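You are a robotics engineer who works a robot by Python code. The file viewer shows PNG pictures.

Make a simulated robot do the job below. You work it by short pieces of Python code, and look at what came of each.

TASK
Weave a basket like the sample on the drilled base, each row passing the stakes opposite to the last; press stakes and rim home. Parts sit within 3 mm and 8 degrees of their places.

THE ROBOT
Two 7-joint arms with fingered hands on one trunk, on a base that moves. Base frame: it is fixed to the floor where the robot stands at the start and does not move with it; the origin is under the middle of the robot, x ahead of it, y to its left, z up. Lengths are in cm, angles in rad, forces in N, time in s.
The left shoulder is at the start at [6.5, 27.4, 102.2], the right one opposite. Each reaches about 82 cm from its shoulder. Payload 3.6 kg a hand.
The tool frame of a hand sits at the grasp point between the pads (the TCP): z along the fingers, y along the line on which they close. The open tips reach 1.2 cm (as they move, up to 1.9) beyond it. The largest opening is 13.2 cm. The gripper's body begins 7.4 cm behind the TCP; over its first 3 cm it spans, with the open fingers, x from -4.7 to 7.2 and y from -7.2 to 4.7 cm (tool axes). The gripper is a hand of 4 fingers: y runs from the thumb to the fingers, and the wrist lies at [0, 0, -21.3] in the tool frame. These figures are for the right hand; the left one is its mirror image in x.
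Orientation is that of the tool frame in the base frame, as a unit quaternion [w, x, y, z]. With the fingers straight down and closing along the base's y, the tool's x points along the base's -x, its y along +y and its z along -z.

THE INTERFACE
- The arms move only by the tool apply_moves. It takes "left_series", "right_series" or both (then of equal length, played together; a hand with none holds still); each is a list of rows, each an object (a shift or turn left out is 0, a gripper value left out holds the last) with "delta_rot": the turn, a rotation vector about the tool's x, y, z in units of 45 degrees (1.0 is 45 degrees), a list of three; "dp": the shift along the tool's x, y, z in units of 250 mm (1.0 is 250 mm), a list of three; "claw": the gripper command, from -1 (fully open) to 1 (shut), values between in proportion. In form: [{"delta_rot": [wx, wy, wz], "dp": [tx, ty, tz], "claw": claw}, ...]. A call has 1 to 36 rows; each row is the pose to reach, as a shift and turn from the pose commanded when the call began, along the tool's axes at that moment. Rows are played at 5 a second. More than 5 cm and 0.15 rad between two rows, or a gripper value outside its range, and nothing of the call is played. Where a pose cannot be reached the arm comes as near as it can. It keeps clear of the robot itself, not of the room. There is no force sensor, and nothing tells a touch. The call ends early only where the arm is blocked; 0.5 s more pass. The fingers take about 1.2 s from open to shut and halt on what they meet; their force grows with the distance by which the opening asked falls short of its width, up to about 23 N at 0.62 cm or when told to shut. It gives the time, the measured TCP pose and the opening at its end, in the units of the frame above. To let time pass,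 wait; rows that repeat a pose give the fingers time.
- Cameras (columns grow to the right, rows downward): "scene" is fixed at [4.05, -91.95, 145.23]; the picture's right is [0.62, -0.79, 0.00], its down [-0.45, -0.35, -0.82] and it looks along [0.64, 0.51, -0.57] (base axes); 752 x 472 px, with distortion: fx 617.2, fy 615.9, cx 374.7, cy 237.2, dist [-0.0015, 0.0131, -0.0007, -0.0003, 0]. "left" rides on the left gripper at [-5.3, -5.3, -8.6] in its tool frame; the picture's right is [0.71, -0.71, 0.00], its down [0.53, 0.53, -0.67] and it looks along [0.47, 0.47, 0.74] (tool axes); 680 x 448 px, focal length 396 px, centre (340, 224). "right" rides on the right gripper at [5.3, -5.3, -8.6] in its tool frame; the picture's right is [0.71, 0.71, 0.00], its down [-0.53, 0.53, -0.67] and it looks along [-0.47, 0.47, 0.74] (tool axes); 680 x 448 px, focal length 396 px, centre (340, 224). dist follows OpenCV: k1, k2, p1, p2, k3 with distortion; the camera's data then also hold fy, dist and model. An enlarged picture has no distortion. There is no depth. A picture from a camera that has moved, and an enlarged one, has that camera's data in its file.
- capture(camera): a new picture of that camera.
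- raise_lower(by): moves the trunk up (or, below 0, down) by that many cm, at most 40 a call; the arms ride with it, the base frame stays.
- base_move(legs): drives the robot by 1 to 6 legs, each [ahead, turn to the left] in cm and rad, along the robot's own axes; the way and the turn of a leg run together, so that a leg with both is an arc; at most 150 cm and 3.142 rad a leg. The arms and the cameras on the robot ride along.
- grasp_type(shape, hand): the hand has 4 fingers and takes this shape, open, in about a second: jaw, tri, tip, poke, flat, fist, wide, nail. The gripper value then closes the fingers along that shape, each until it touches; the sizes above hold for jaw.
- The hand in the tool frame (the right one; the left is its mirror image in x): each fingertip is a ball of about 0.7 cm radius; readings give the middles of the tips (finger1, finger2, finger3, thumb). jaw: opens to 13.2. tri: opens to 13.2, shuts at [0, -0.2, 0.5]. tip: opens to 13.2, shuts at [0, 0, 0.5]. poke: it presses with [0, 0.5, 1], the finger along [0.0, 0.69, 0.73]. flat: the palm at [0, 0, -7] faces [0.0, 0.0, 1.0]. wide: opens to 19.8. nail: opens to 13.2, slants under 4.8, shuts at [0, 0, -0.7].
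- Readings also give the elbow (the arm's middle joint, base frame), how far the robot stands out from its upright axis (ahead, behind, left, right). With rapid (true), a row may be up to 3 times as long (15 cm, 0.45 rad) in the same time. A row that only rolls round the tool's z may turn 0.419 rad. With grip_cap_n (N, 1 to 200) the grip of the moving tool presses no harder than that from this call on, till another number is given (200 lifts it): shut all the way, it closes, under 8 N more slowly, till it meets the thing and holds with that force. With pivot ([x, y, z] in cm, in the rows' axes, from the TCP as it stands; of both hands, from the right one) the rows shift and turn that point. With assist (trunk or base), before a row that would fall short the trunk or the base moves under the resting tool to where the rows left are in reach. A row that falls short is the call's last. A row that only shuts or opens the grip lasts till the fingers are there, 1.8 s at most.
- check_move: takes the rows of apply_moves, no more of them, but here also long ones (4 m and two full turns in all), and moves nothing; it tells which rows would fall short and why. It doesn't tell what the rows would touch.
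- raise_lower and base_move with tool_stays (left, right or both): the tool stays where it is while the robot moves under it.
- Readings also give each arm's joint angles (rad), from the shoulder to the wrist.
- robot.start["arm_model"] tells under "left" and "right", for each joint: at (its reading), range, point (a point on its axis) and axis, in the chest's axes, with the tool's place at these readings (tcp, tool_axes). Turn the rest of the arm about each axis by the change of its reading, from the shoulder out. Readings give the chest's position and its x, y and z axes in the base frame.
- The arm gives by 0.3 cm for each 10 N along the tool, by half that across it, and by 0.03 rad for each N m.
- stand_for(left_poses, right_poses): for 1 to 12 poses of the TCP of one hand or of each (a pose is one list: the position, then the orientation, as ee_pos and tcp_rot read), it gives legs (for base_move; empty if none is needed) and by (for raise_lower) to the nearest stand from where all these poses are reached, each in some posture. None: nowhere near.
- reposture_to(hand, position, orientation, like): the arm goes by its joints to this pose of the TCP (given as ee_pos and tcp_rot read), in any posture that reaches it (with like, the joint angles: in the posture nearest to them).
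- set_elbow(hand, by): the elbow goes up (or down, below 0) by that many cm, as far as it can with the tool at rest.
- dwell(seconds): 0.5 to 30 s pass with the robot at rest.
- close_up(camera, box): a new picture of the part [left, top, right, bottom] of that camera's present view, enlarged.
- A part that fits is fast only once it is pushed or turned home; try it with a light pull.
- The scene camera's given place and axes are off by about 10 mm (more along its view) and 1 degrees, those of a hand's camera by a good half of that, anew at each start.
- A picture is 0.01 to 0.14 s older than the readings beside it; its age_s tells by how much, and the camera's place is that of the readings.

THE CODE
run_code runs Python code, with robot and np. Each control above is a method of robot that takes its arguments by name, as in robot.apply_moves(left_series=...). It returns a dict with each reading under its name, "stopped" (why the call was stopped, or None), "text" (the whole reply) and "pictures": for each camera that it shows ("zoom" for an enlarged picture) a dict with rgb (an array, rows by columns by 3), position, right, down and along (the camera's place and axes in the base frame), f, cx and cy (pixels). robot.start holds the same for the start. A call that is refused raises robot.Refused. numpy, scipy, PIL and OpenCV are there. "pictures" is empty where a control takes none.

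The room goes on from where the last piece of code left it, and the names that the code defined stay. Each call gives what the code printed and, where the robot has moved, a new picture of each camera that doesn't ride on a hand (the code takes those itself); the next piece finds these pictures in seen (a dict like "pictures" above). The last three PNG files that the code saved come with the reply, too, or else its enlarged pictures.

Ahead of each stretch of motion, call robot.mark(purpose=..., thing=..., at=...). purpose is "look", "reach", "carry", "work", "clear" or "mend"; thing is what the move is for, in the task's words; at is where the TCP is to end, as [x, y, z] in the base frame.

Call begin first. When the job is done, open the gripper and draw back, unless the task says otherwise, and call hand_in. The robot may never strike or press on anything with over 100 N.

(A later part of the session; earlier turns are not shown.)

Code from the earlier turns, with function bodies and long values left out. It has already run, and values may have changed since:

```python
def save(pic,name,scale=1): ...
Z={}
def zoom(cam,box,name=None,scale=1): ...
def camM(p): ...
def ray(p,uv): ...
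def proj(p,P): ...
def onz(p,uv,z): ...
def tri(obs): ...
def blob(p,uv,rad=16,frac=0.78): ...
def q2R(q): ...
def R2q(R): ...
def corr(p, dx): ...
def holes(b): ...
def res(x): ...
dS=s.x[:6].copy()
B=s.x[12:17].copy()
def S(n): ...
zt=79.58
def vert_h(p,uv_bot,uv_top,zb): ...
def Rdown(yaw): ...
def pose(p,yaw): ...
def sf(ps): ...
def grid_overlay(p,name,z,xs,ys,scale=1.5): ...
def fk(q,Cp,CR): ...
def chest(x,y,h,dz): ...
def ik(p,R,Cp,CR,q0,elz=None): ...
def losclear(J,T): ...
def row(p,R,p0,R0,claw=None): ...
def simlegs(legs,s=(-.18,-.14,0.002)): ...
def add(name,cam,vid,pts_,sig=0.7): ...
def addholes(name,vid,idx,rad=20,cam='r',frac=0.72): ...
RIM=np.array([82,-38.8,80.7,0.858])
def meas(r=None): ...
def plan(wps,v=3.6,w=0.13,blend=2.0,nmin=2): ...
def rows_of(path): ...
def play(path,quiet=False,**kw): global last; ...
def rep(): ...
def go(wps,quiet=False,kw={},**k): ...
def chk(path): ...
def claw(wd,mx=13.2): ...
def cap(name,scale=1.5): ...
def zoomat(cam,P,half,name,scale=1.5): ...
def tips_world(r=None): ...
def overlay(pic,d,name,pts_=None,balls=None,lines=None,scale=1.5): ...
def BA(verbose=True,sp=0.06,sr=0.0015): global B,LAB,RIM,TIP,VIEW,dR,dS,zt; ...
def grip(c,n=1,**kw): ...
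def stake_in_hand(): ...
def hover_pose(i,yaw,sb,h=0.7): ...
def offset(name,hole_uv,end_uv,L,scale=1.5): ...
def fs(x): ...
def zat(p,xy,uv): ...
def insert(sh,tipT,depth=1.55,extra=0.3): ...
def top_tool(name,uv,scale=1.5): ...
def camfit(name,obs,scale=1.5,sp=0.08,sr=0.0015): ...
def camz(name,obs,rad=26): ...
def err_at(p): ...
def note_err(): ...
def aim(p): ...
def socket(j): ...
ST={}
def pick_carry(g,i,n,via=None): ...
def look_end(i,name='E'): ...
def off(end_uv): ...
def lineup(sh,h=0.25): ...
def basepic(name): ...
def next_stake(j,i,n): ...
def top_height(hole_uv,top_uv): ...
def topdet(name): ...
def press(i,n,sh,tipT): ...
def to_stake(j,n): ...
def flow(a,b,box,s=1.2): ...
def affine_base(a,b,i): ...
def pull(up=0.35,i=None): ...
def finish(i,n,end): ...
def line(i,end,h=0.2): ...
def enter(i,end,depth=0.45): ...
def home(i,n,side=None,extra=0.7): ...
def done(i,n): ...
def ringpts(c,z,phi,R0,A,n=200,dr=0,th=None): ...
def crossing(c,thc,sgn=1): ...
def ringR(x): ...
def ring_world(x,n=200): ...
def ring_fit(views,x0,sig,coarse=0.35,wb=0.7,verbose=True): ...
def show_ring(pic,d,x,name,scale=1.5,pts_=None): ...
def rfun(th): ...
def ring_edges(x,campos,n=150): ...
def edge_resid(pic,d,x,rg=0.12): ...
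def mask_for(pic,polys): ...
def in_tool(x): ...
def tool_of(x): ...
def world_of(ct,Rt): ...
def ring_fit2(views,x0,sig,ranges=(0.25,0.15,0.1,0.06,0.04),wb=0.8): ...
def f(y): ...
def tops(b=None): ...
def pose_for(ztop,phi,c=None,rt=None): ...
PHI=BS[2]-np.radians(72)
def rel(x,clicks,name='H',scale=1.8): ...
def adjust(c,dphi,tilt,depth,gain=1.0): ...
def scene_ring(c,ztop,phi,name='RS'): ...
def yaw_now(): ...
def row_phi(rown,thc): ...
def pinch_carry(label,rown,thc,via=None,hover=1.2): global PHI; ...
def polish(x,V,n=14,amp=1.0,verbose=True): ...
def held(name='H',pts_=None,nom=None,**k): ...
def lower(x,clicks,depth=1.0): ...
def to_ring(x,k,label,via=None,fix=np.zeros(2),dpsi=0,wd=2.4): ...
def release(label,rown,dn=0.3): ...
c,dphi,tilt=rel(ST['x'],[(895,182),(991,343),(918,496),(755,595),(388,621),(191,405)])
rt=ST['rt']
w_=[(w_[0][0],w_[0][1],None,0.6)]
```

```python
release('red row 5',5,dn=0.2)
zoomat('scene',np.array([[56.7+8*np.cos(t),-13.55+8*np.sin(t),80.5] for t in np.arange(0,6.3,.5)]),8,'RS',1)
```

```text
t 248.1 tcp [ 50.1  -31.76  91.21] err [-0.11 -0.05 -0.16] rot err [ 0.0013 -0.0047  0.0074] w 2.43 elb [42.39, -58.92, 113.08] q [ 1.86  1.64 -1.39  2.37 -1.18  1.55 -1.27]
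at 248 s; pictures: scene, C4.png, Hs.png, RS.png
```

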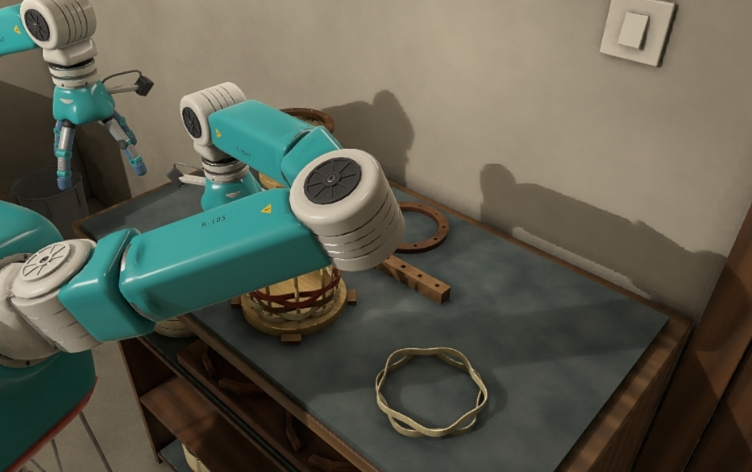

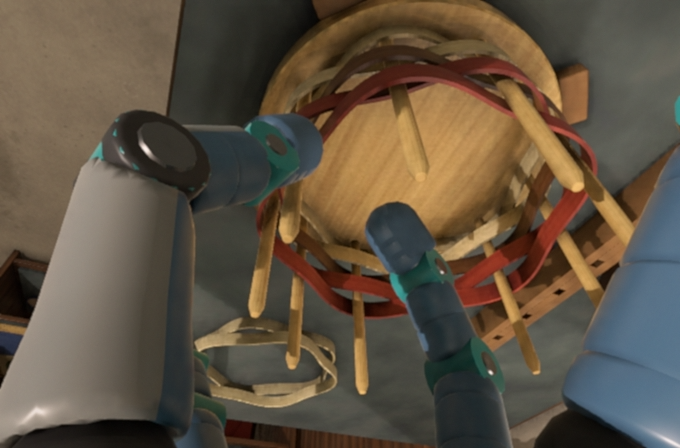

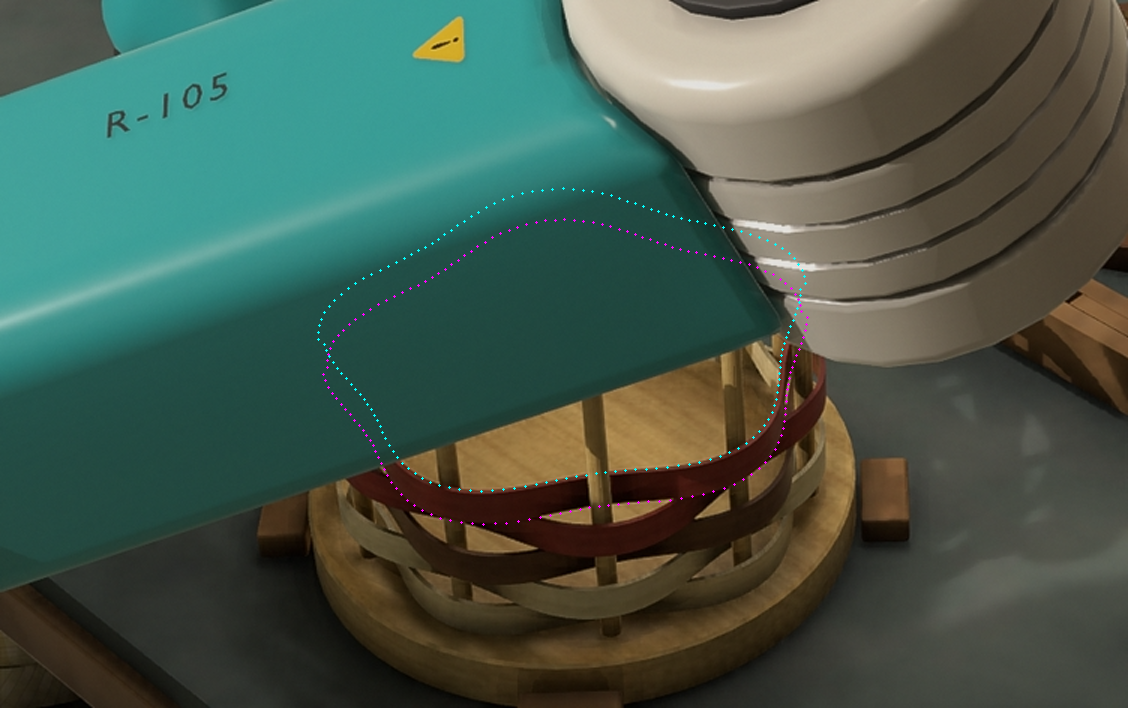

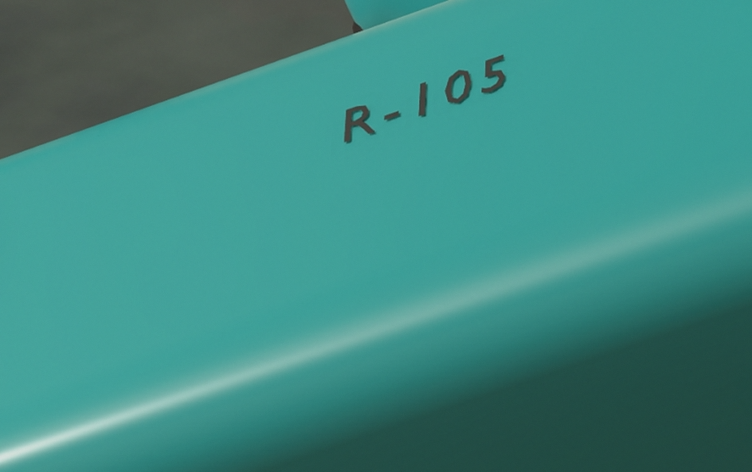

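```python
xb=np.array([56.7,-13.55,zt+1.1,np.radians(23.9),0,0])
x1=to_ring(xb,0,'brown row 6',via=[(62.5,-19,93.6)])
```

```text
grasp [61.91 -8.88 80.61] 151.6
every row is in reach
right fingertips at the last pose, as now bent (base frame): [[70.3, -13.5, 81.6], [61.1, -10.6, 80.2], [54.0, -4.8, 81.0], [62.8, -7.4, 80.2]]
t 252.2 tcp [61.83 -8.98 80.69] err [-0.32 -0.1  -0.14] rot err [-0.0044 -0.001   0.0119] w 2.44 elb [54.2, -36.18, 109.3] q [ 1.83  0.78 -1.66  1.56 -1.3   1.3   0.32]
ring [ 56.73 -13.45  80.51] phi 23.8 tilt [-0.2 -0. ] score 0.07
band top in tool [ 0.01 -0.23  0.19] band dir -179.2 centre in tool [-2.43  6.33  0.19]
at 252 s; pictures: scene, G.png
```

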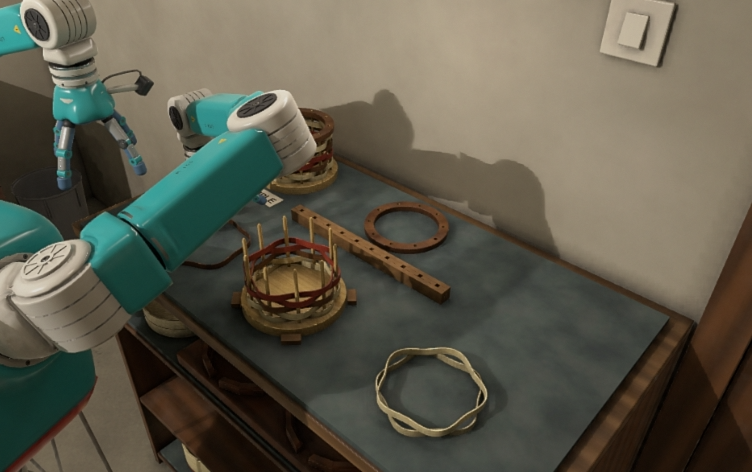

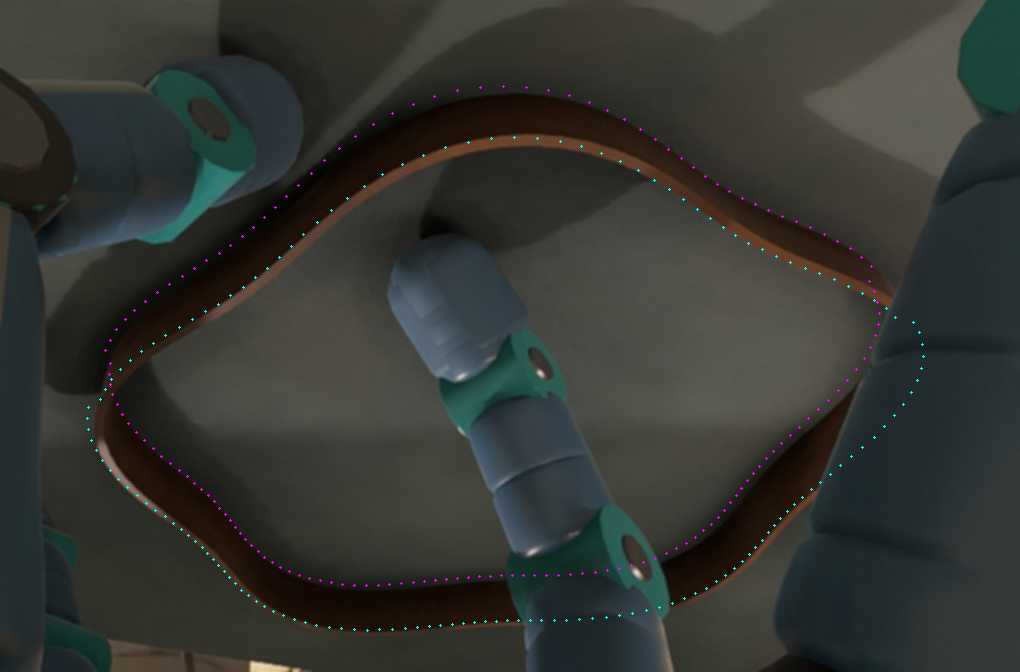

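```python
zoomat('scene',np.r_[tops(),holes(B)],12,'BK',1);overlay(Z['BK'],dS,'BK',pts_=tops(),scale=1.5)
zoomat('scene',holes([*RIM[:3],8.2,RIM[3]]),6,'RM',1);overlay(Z['RM'],dS,'RM',pts_=holes([*RIM[:3],7,RIM[3]]),scale=1.5)
xc7=scene_ring((53.1,-64.25),zt+2.2,np.radians(4.5),'RS7')
print(RIM)
```

```text
ring [ 53.08 -64.26  81.57] phi 4.1 tilt [0. 0.] score 0.079
[ 83.37207234 -38.54474956  80.58332732   0.8546532 ]
at 252 s; pictures: BK.png, RM.png, RS7.png
```

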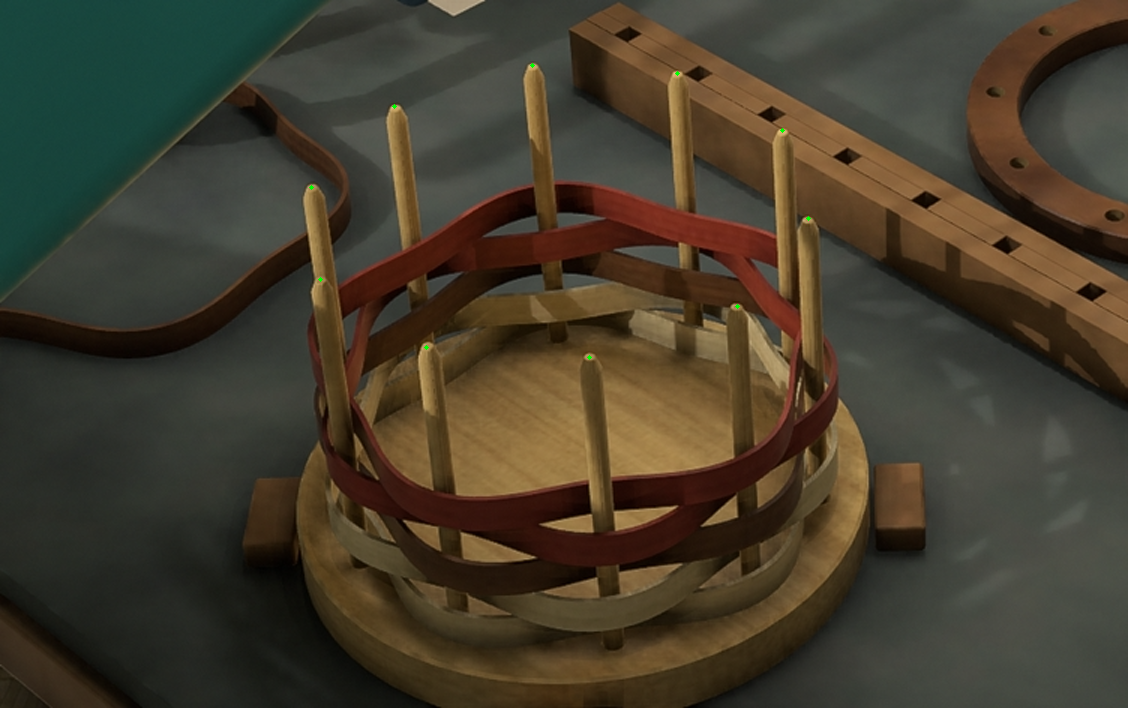

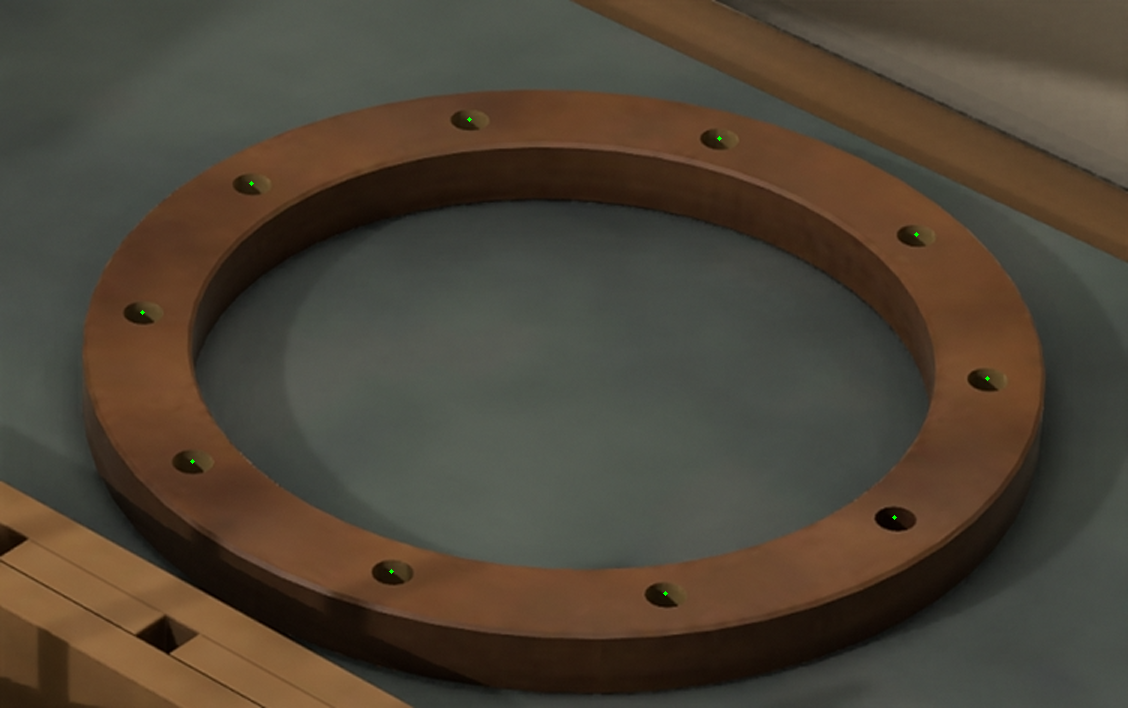

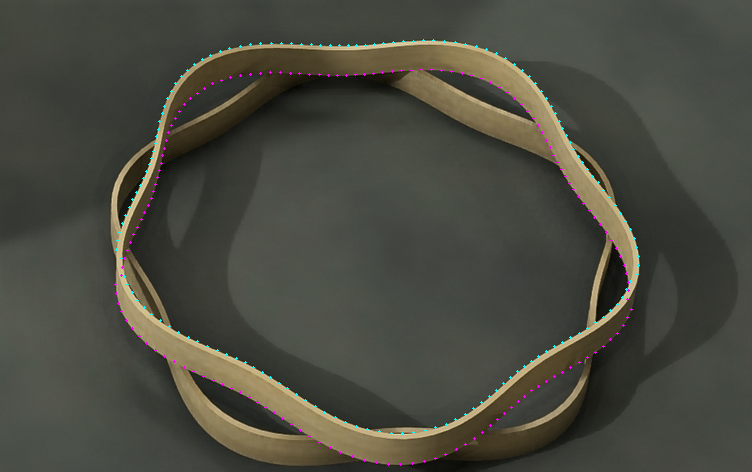

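```python
pinch_carry('brown row 6',6,33)
```

```text
every row is in reach
right fingertips at the last pose, as now bent (base frame): [[68.9, -37.8, 94.0], [61.0, -32.9, 93.0], [53.6, -27.2, 94.1], [61.6, -32.0, 92.9]]
t 257.8 tcp [ 61.13 -32.55  93.43] err [-0.26 -0.17 -0.13] rot err [0.     0.0003 0.0072] w 0.01 elb [45.75, -55.42, 113.94] q [ 1.96  1.48 -1.6   1.86 -1.17  1.62  0.1 ]
ring [ 55.46 -36.64  93.43] phi 17.7 tilt [-0.7  1. ] score 0.072
band top in tool [ 0.02 -0.01  0.15] band dir -179.9 centre in tool [-2.34  6.58  0.42]
polished [ 55.59 -36.53  93.58] phi 17.0 tilt [-1.2  0.2] score 0.075
at 258 s; pictures: scene, H.png, Hs.png
```

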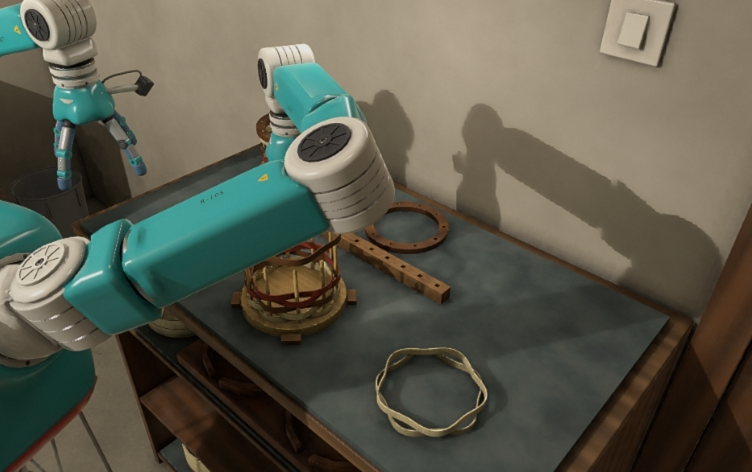

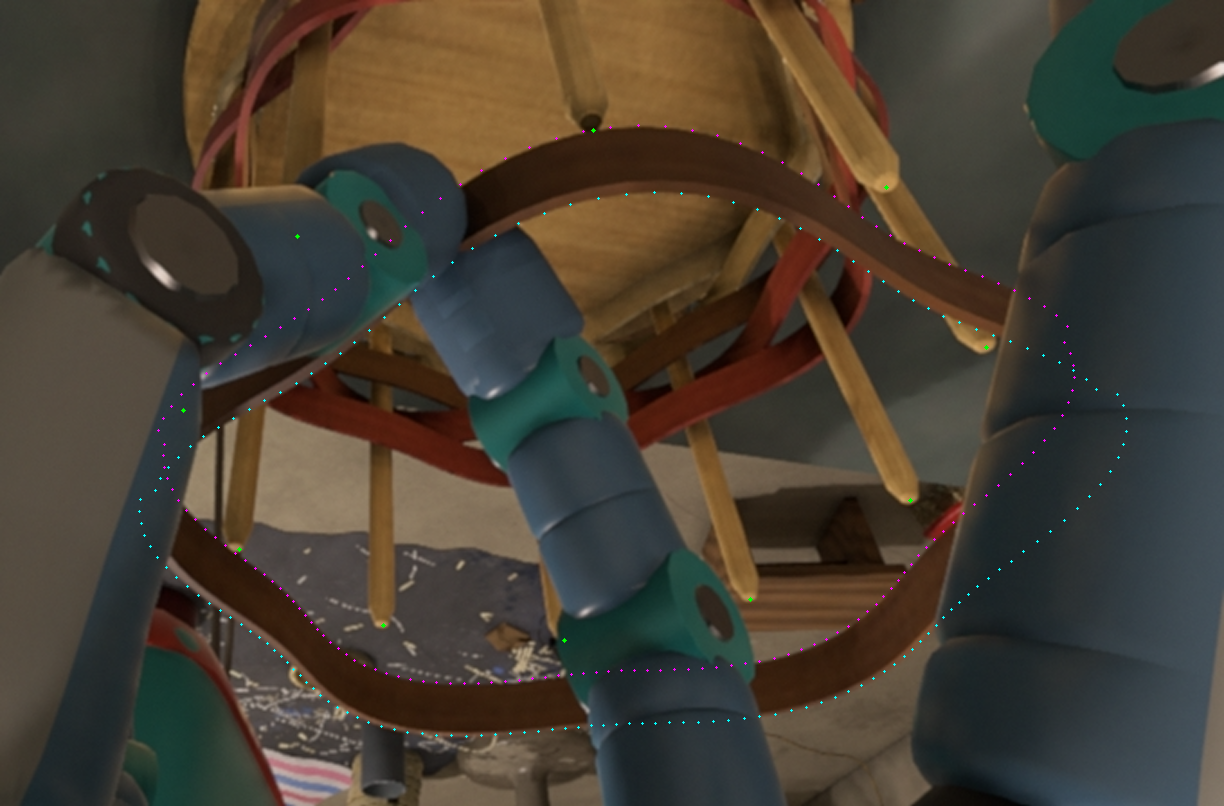

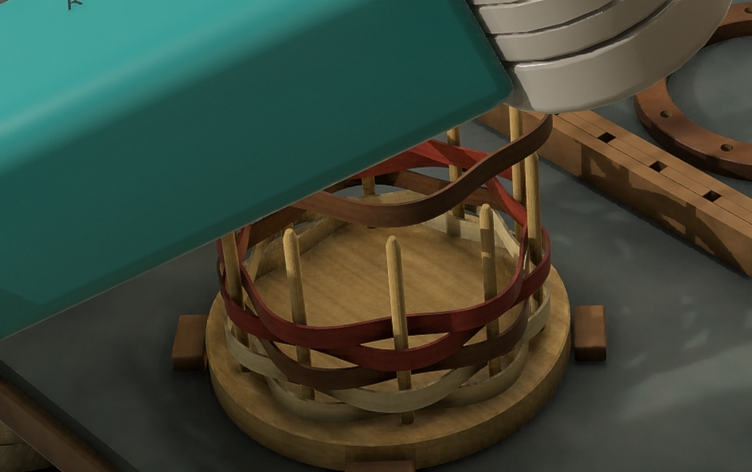

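```python
clicks=[(590,122),(881,184),(985,345),(906,497),(747,596),(381,622)]
c,dphi,tilt=rel(ST['x'],clicks)
x=ST['x'].copy();x[:3]=c;x[3]=PHI+dphi
show_ring(Z['Hs'],dS,x,'Hs',1.5)
```

```text
[np.int64(1), np.int64(2), np.int64(3), np.int64(4), np.int64(5), np.int64(7)] resid 0.04 off [ 0.15 -0.29] bottom over tops 1.13 dphi 2.2 tilt [-1.2  0.2]
at 258 s; pictures: Hs.png
```

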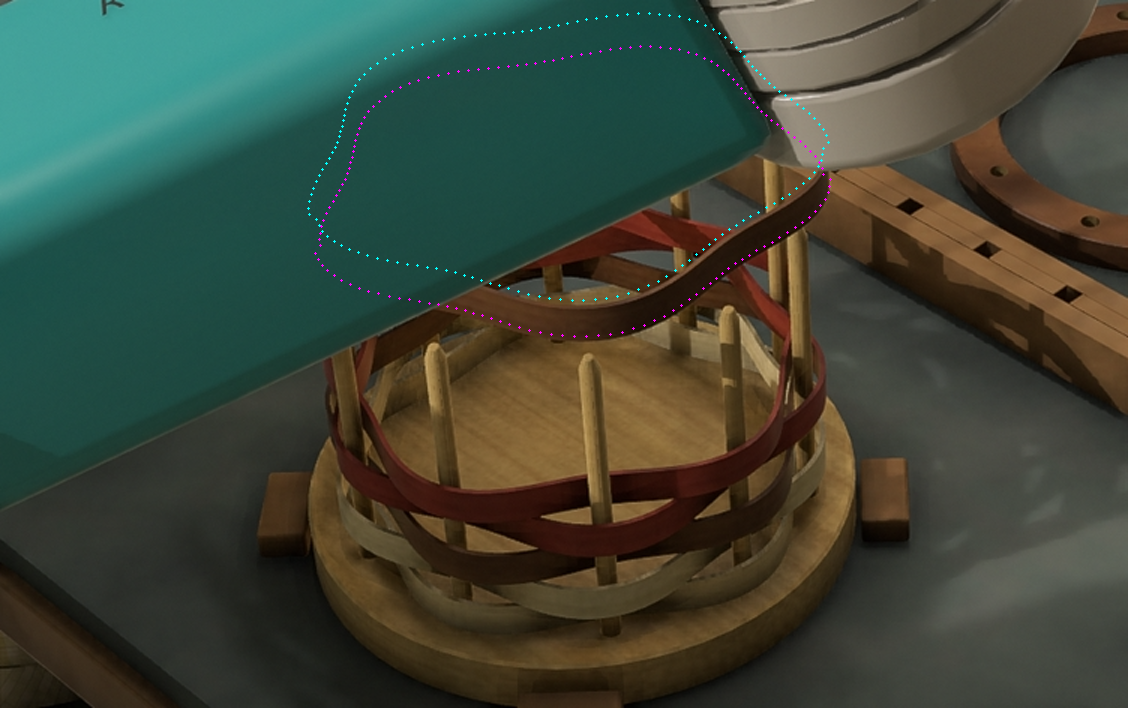

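```python
x=ST['x'].copy();x[:3]+=np.array([-0.04,-0.04,-0.05]);x[3]+=np.radians(0.2);x[4]+=np.radians(0.15);x[5]+=np.radians(0.25)
lower(x,clicks)
```

```text
[np.int64(1), np.int64(2), np.int64(3), np.int64(4), np.int64(5), np.int64(7)] resid 0.04 off [ 0.11 -0.33] bottom over tops 1.08 dphi 2.4 tilt [-1.1  0.5]
t 259.5 tcp [ 61.38 -32.41  91.45] err [-0.07 -0.12 -0.15] rot err [ 0.0042 -0.0042  0.0075] w 0.01 elb [45.84, -56.03, 113.32] q [ 1.92  1.5  -1.61  1.9  -1.19  1.55  0.14]
ring [ 55.39 -36.09  91.74] phi 15.2 tilt [-1.9  0.5] score 0.068
band top in tool [-0.01 -0.03 -0.11] band dir -178.0 centre in tool [-2.58  6.55 -0.03]
polished [ 55.26 -36.29  91.69] phi 15.6 tilt [-0.7  1.7] score 0.074
at 260 s; pictures: scene, H.png, Hs.png
```

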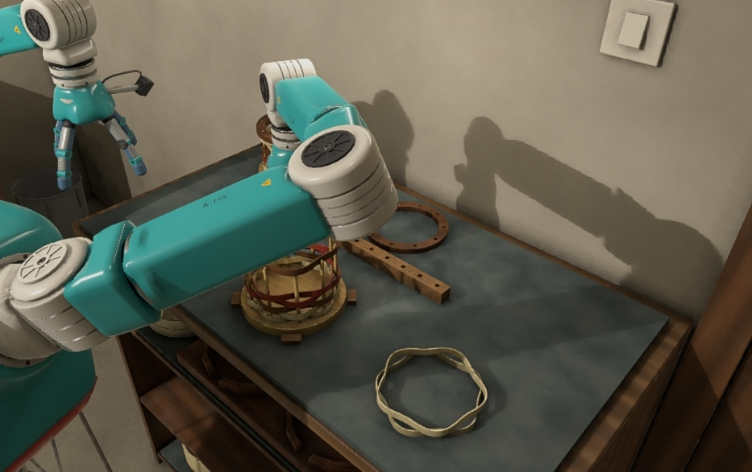

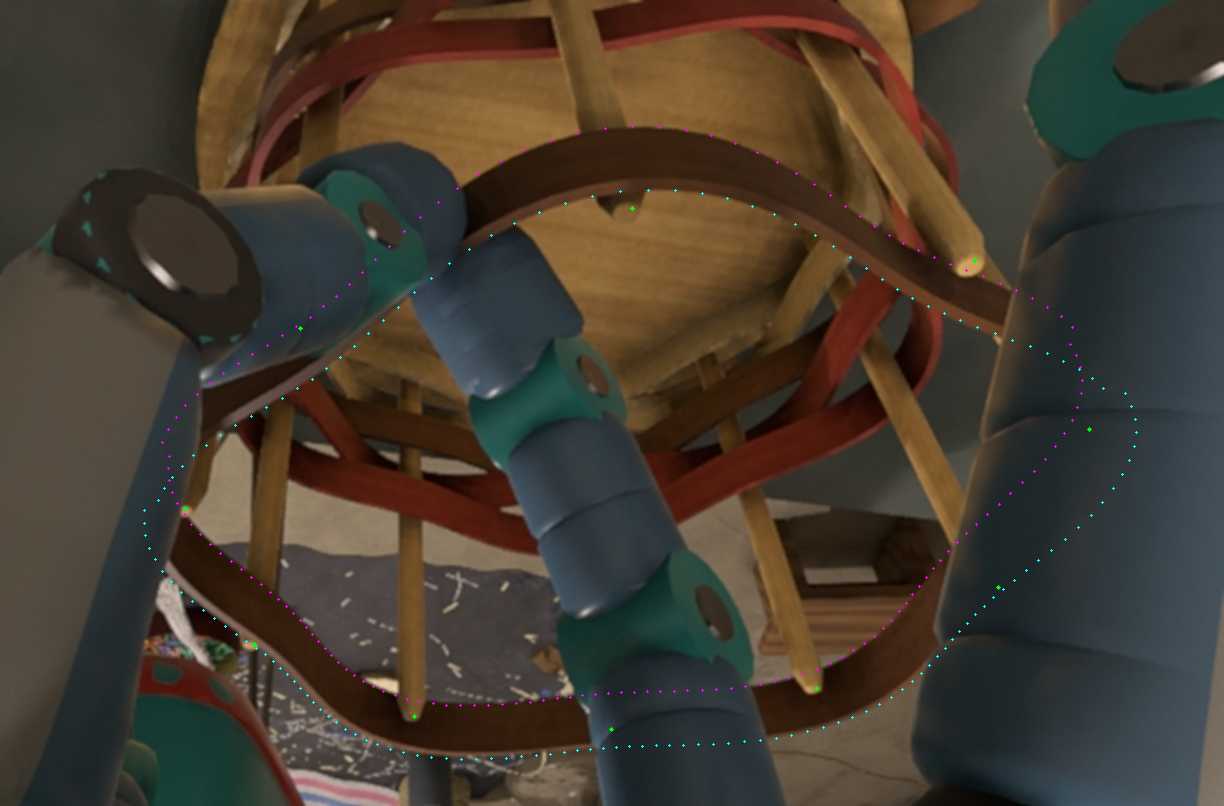

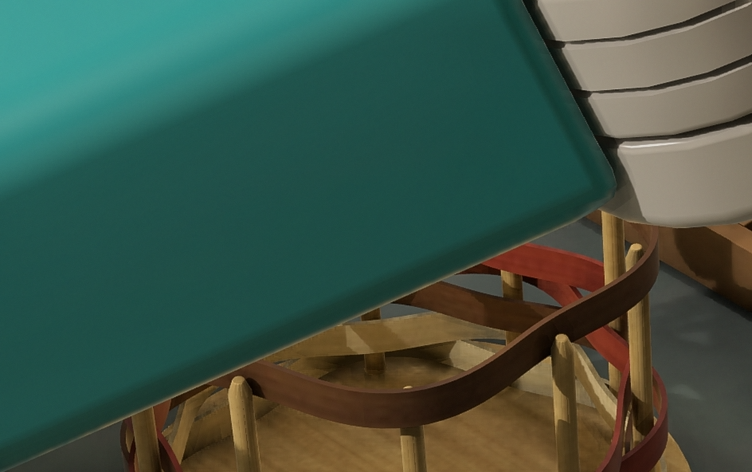

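```python
release('brown row 6',6,dn=0.3)
```

```text
t 261.4 tcp [ 61.28 -32.47  91.21] err [-0.17 -0.18 -0.09] rot err [ 0.0042 -0.0042  0.0056] w 2.2 elb [45.8, -55.96, 113.4] q [ 1.91  1.5  -1.61  1.9  -1.2   1.54  0.14]
at 261 s; pictures: scene, C4.png, Hs.png
```

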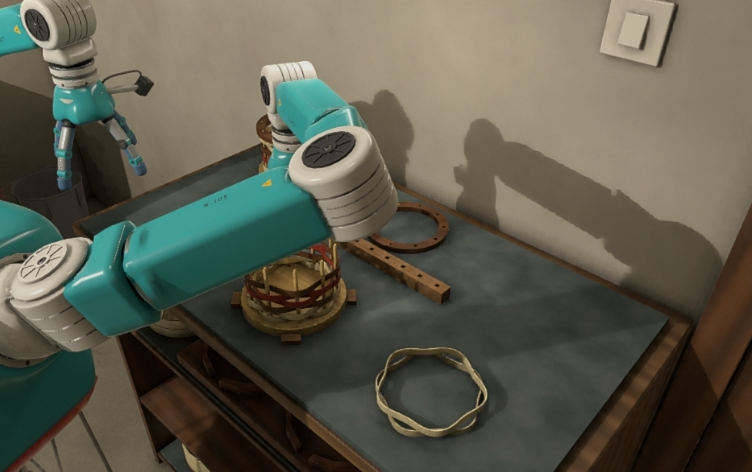

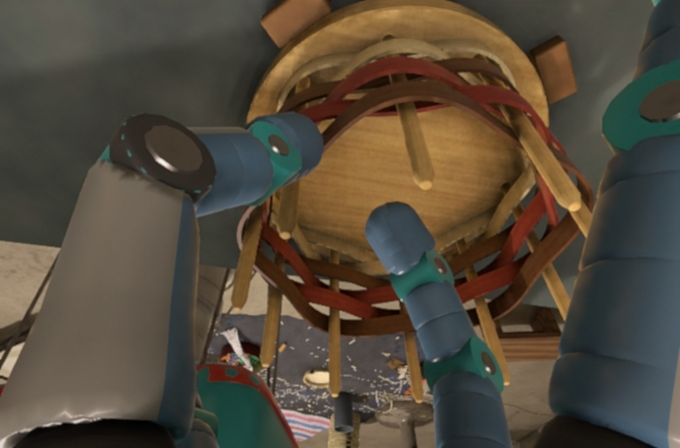

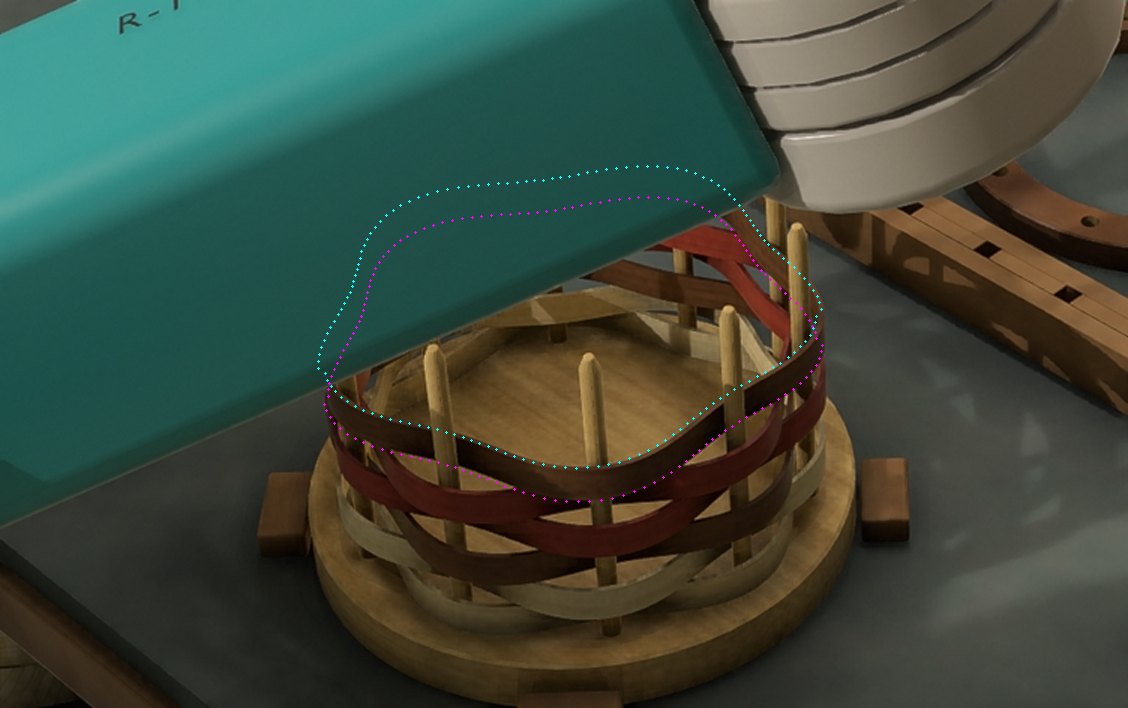

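```python
x1=to_ring(xc7,1,'cream row 7',via=[(57,-49,94),(54,-55,93)],fix=np.array([-0.08,-0.1]))
```

```text
grasp [ 52.5  -57.38  81.71] 203.8
every row is in reach
right fingertips at the last pose, as now bent (base frame): [[60.7, -53.7, 82.1], [53.3, -59.0, 81.1], [43.8, -61.3, 82.6], [51.8, -55.7, 81.1]]
t 264.9 tcp [ 52.58 -57.25  81.81] err [ 0.05 -0.05  0.  ] rot err [-0.002  -0.0004  0.0026] w 2.2 elb [25.74, -66.95, 108.97] q [ 1.79  2.24 -1.89  2.09 -1.42  1.35 -1.53]
ring [ 53.12 -64.26  81.61] phi 4.4 tilt [-0.1  0. ] score 0.073
band top in tool [-0.01  0.03  0.22] band dir 179.8 centre in tool [-2.35  6.62  0.22]
at 265 s; pictures: scene, G.png
```

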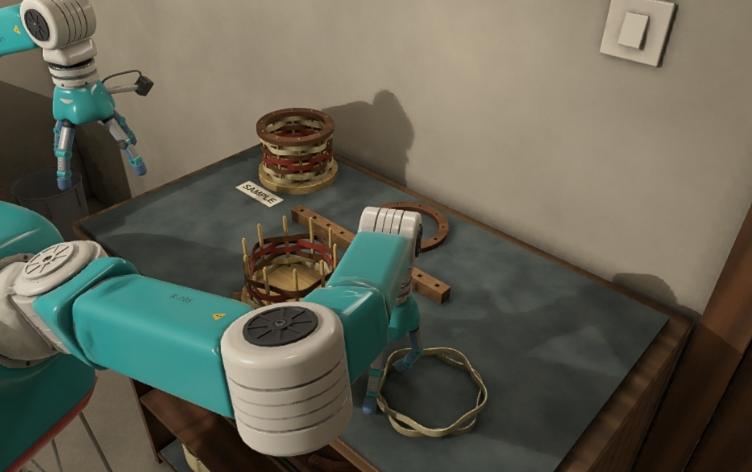

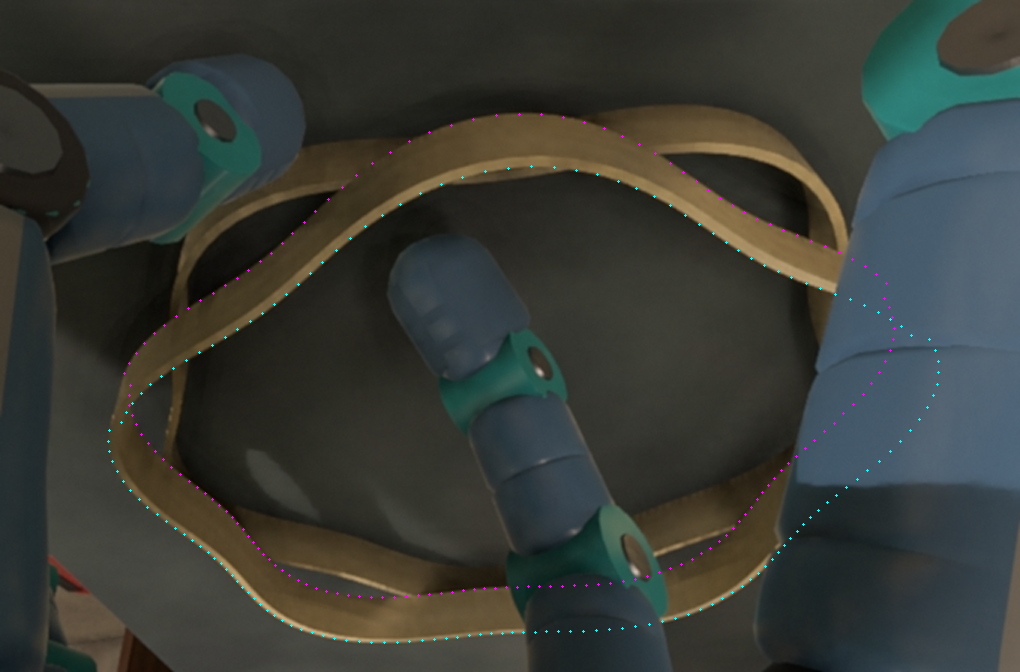

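```python
zoomat('scene',np.array([[85.7+9.5*np.cos(t),-8.3+9.5*np.sin(t),z] for t in np.arange(0,6.3,.5) for z in (79.4,92)]),3,'SM',1)
pinch_carry('cream row 7',7,69)
```

```text
every row is in reach
right fingertips at the last pose, as now bent (base frame): [[67.0, -29.5, 93.9], [57.8, -30.2, 93.1], [48.8, -29.9, 93.9], [57.8, -29.4, 93.0]]
t 270.6 tcp [ 57.79 -29.55  93.37] err [-0.22  0.08 -0.22] rot err [-0.0001 -0.0017  0.0066] w 0.01 elb [46.0, -54.66, 114.76] q [ 1.98  1.45 -1.56  2.01 -1.17  1.6  -0.35]
ring [ 55.6  -36.09  93.79] phi 54.1 tilt [-1.2 -1.1] score 0.077
band top in tool [ 0.02 -0.1  -0.33] band dir -179.9 centre in tool [-2.34  6.5  -0.01]
polished [ 55.61 -36.07  93.81] phi 54.2 tilt [-1.1 -1.2] score 0.077
at 271 s; pictures: scene, SM.png, H.png, Hs.png
```

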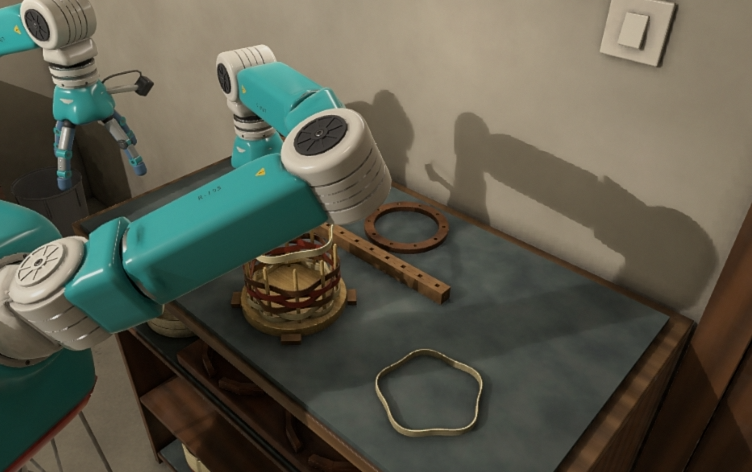

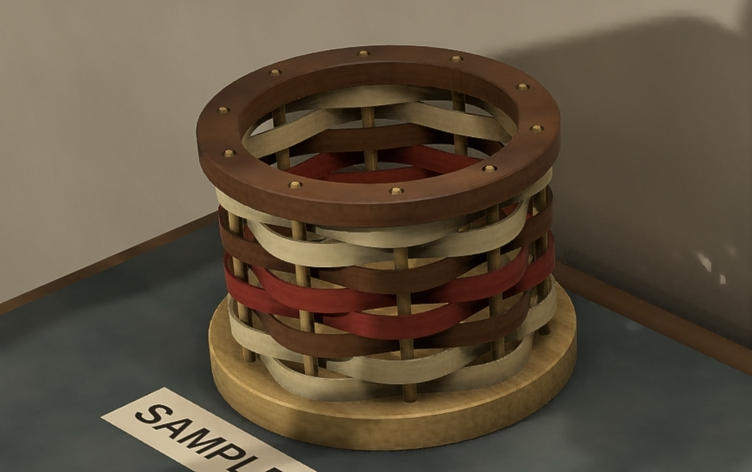

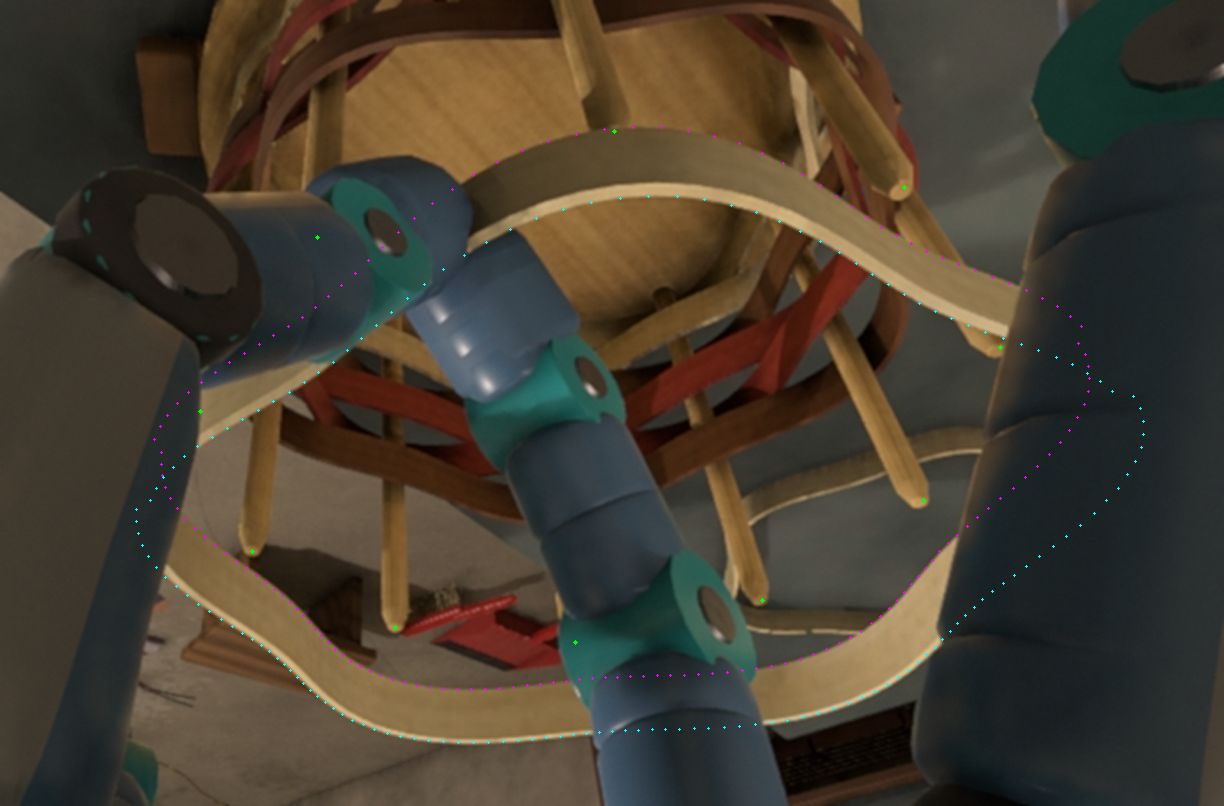

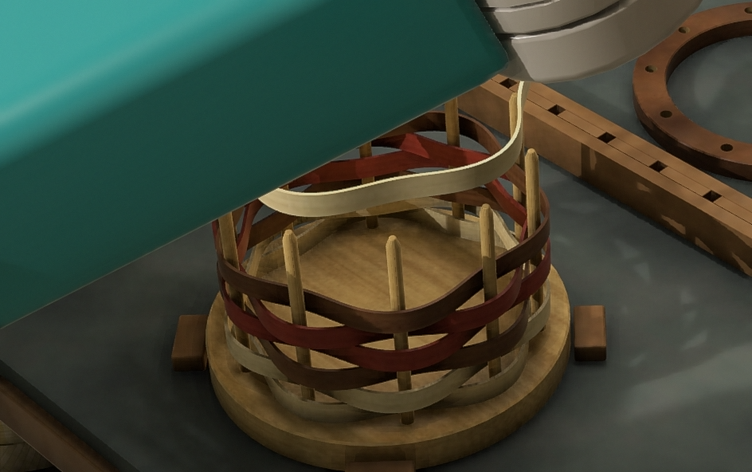

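```python
clicks=[(902,190),(994,349),(919,501),(759,599),(394,627),(251,551)]
c,dphi,tilt=rel(ST['x'],clicks)
x=ST['x'].copy();x[:3]=c;x[3]=PHI+dphi
show_ring(Z['Hs'],dS,x,'Hs',1.5)
xc8=scene_ring((53.1,-64.25),zt+1.1,np.radians(40.3),'RS8')
```

```text
[np.int64(1), np.int64(2), np.int64(3), np.int64(4), np.int64(6), np.int64(7)] resid 0.03 off [0.27 0.26] bottom over tops 1.34 dphi 3.4 tilt [-1.1 -1.2]
ring [ 53.1  -64.24  80.47] phi 40.6 tilt [-0.  0.] score 0.08
at 271 s; pictures: Hs.png, RS8.png
```

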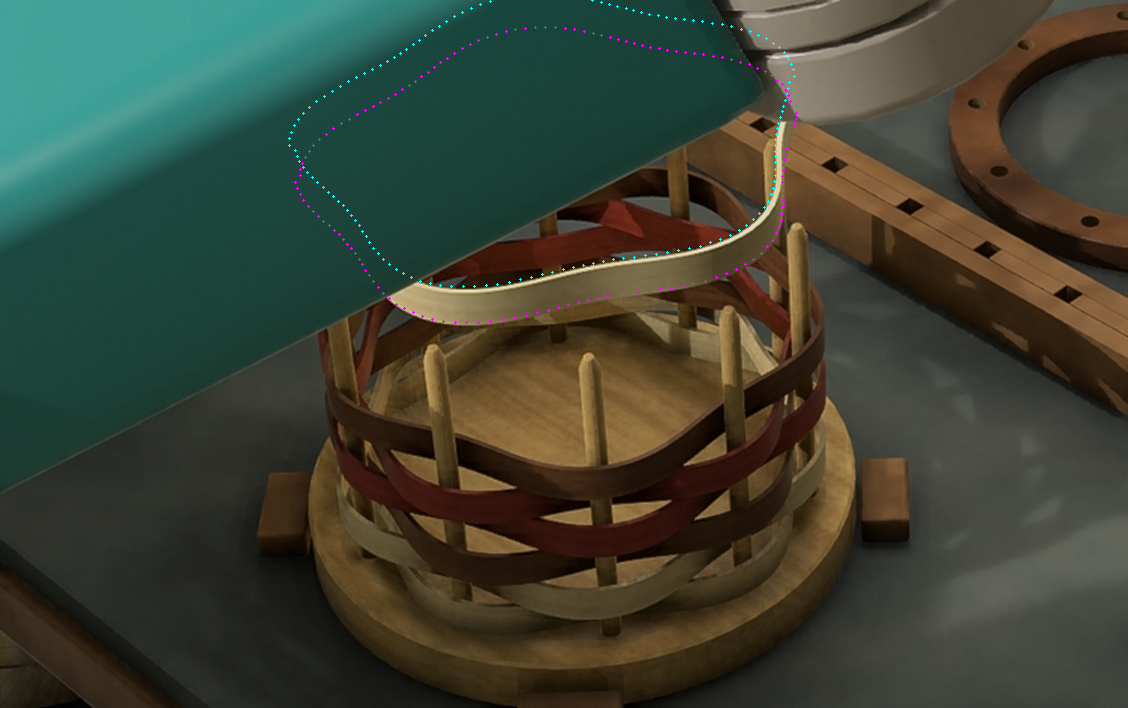

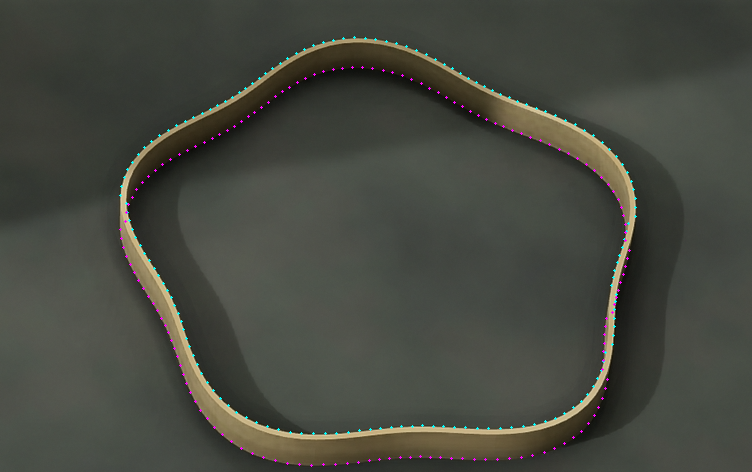

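```python
lower(ST['x'],clicks,depth=0.85)
```

```text
[np.int64(1), np.int64(2), np.int64(3), np.int64(4), np.int64(6), np.int64(7)] resid 0.03 off [0.27 0.26] bottom over tops 1.34 dphi 3.4 tilt [-1.1 -1.2]
t 272.7 tcp [ 57.95 -30.1   91.31] err [-0.16 -0.08 -0.16] rot err [-0.0026 -0.0049  0.0044] w 0.01 elb [45.94, -55.22, 113.85] q [ 1.93  1.47 -1.57  2.02 -1.19  1.54 -0.32]
ring [ 55.5  -36.69  91.6 ] phi 49.7 tilt [ 4.7 10.4] score 0.074
band top in tool [ 0.02  0.12 -0.36] band dir 178.3 centre in tool [-2.21  6.68  0.06]
polished [ 55.49 -36.72  91.56] phi 49.8 tilt [ 4.8 10.8] score 0.075
at 273 s; pictures: scene, H.png, Hs.png
```

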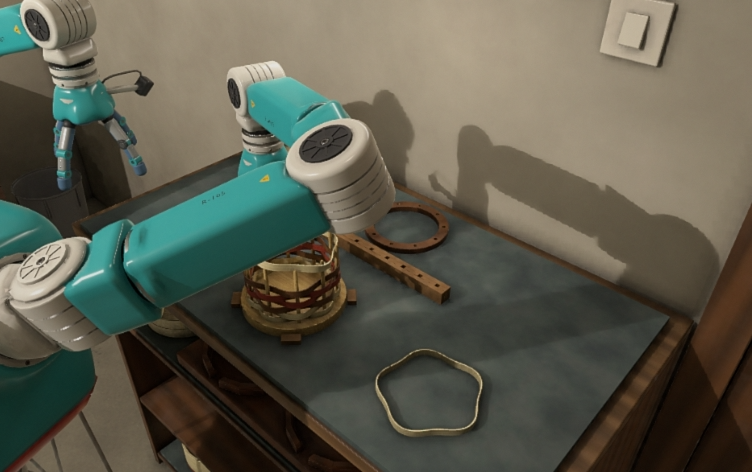

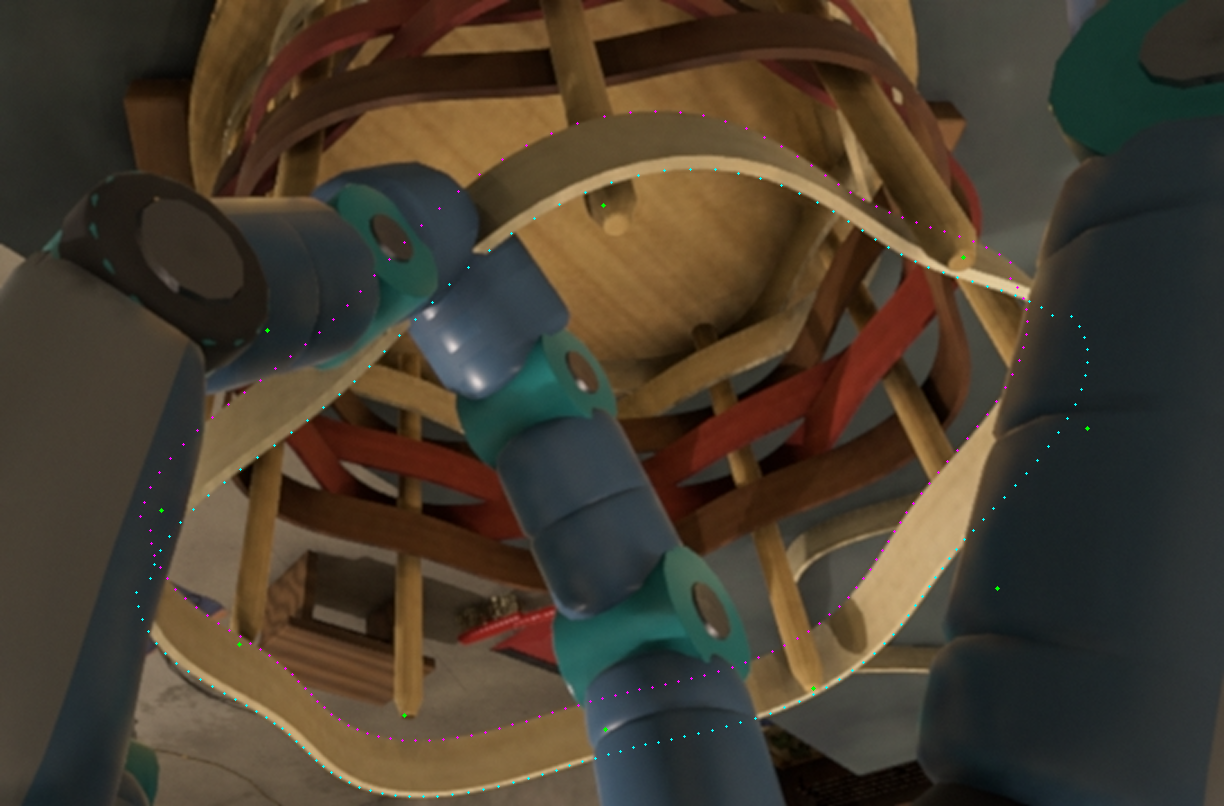

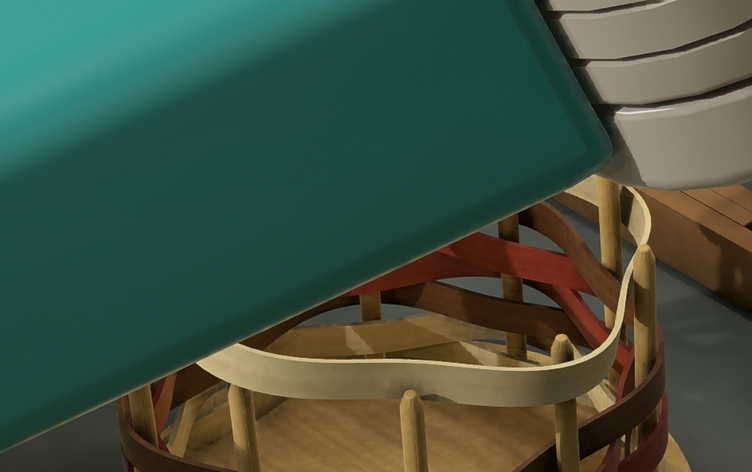

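```python
clicks=[(614,224),(961,262),(812,688),(408,712)]
c,dphi,tilt=rel(ST['x'],clicks)
x=ST['x'].copy();x[:3]=c;x[3]=PHI+dphi
show_ring(Z['Hs'],dS,x,'Hs',1.5,tops())
print(tops().round(2), tips_world().round(2))
```

```text
[np.int64(0), np.int64(1), np.int64(4), np.int64(6)] resid 0.09 off [ 0.17 -0.2 ] bottom over tops -0.84 dphi -0.6 tilt [ 4.6 10.9]
[[ 59.82 -30.88  91.41]
 [ 62.17 -34.51  91.41]
 [ 61.93 -38.83  91.41]
 [ 59.2  -42.19  91.41]
 [ 55.02 -43.3   91.41]
 [ 50.98 -41.74  91.41]
 [ 48.64 -38.1   91.41]
 [ 48.87 -33.78  91.41]
 [ 51.6  -30.43  91.41]
 [ 55.79 -29.32  91.41]] [[ 65.41 -30.38  90.71]
 [ 57.95 -30.39  91.01]
 [ 50.34 -29.74  91.01]
 [ 57.96 -29.76  90.84]]
at 273 s; pictures: Hs.png
```

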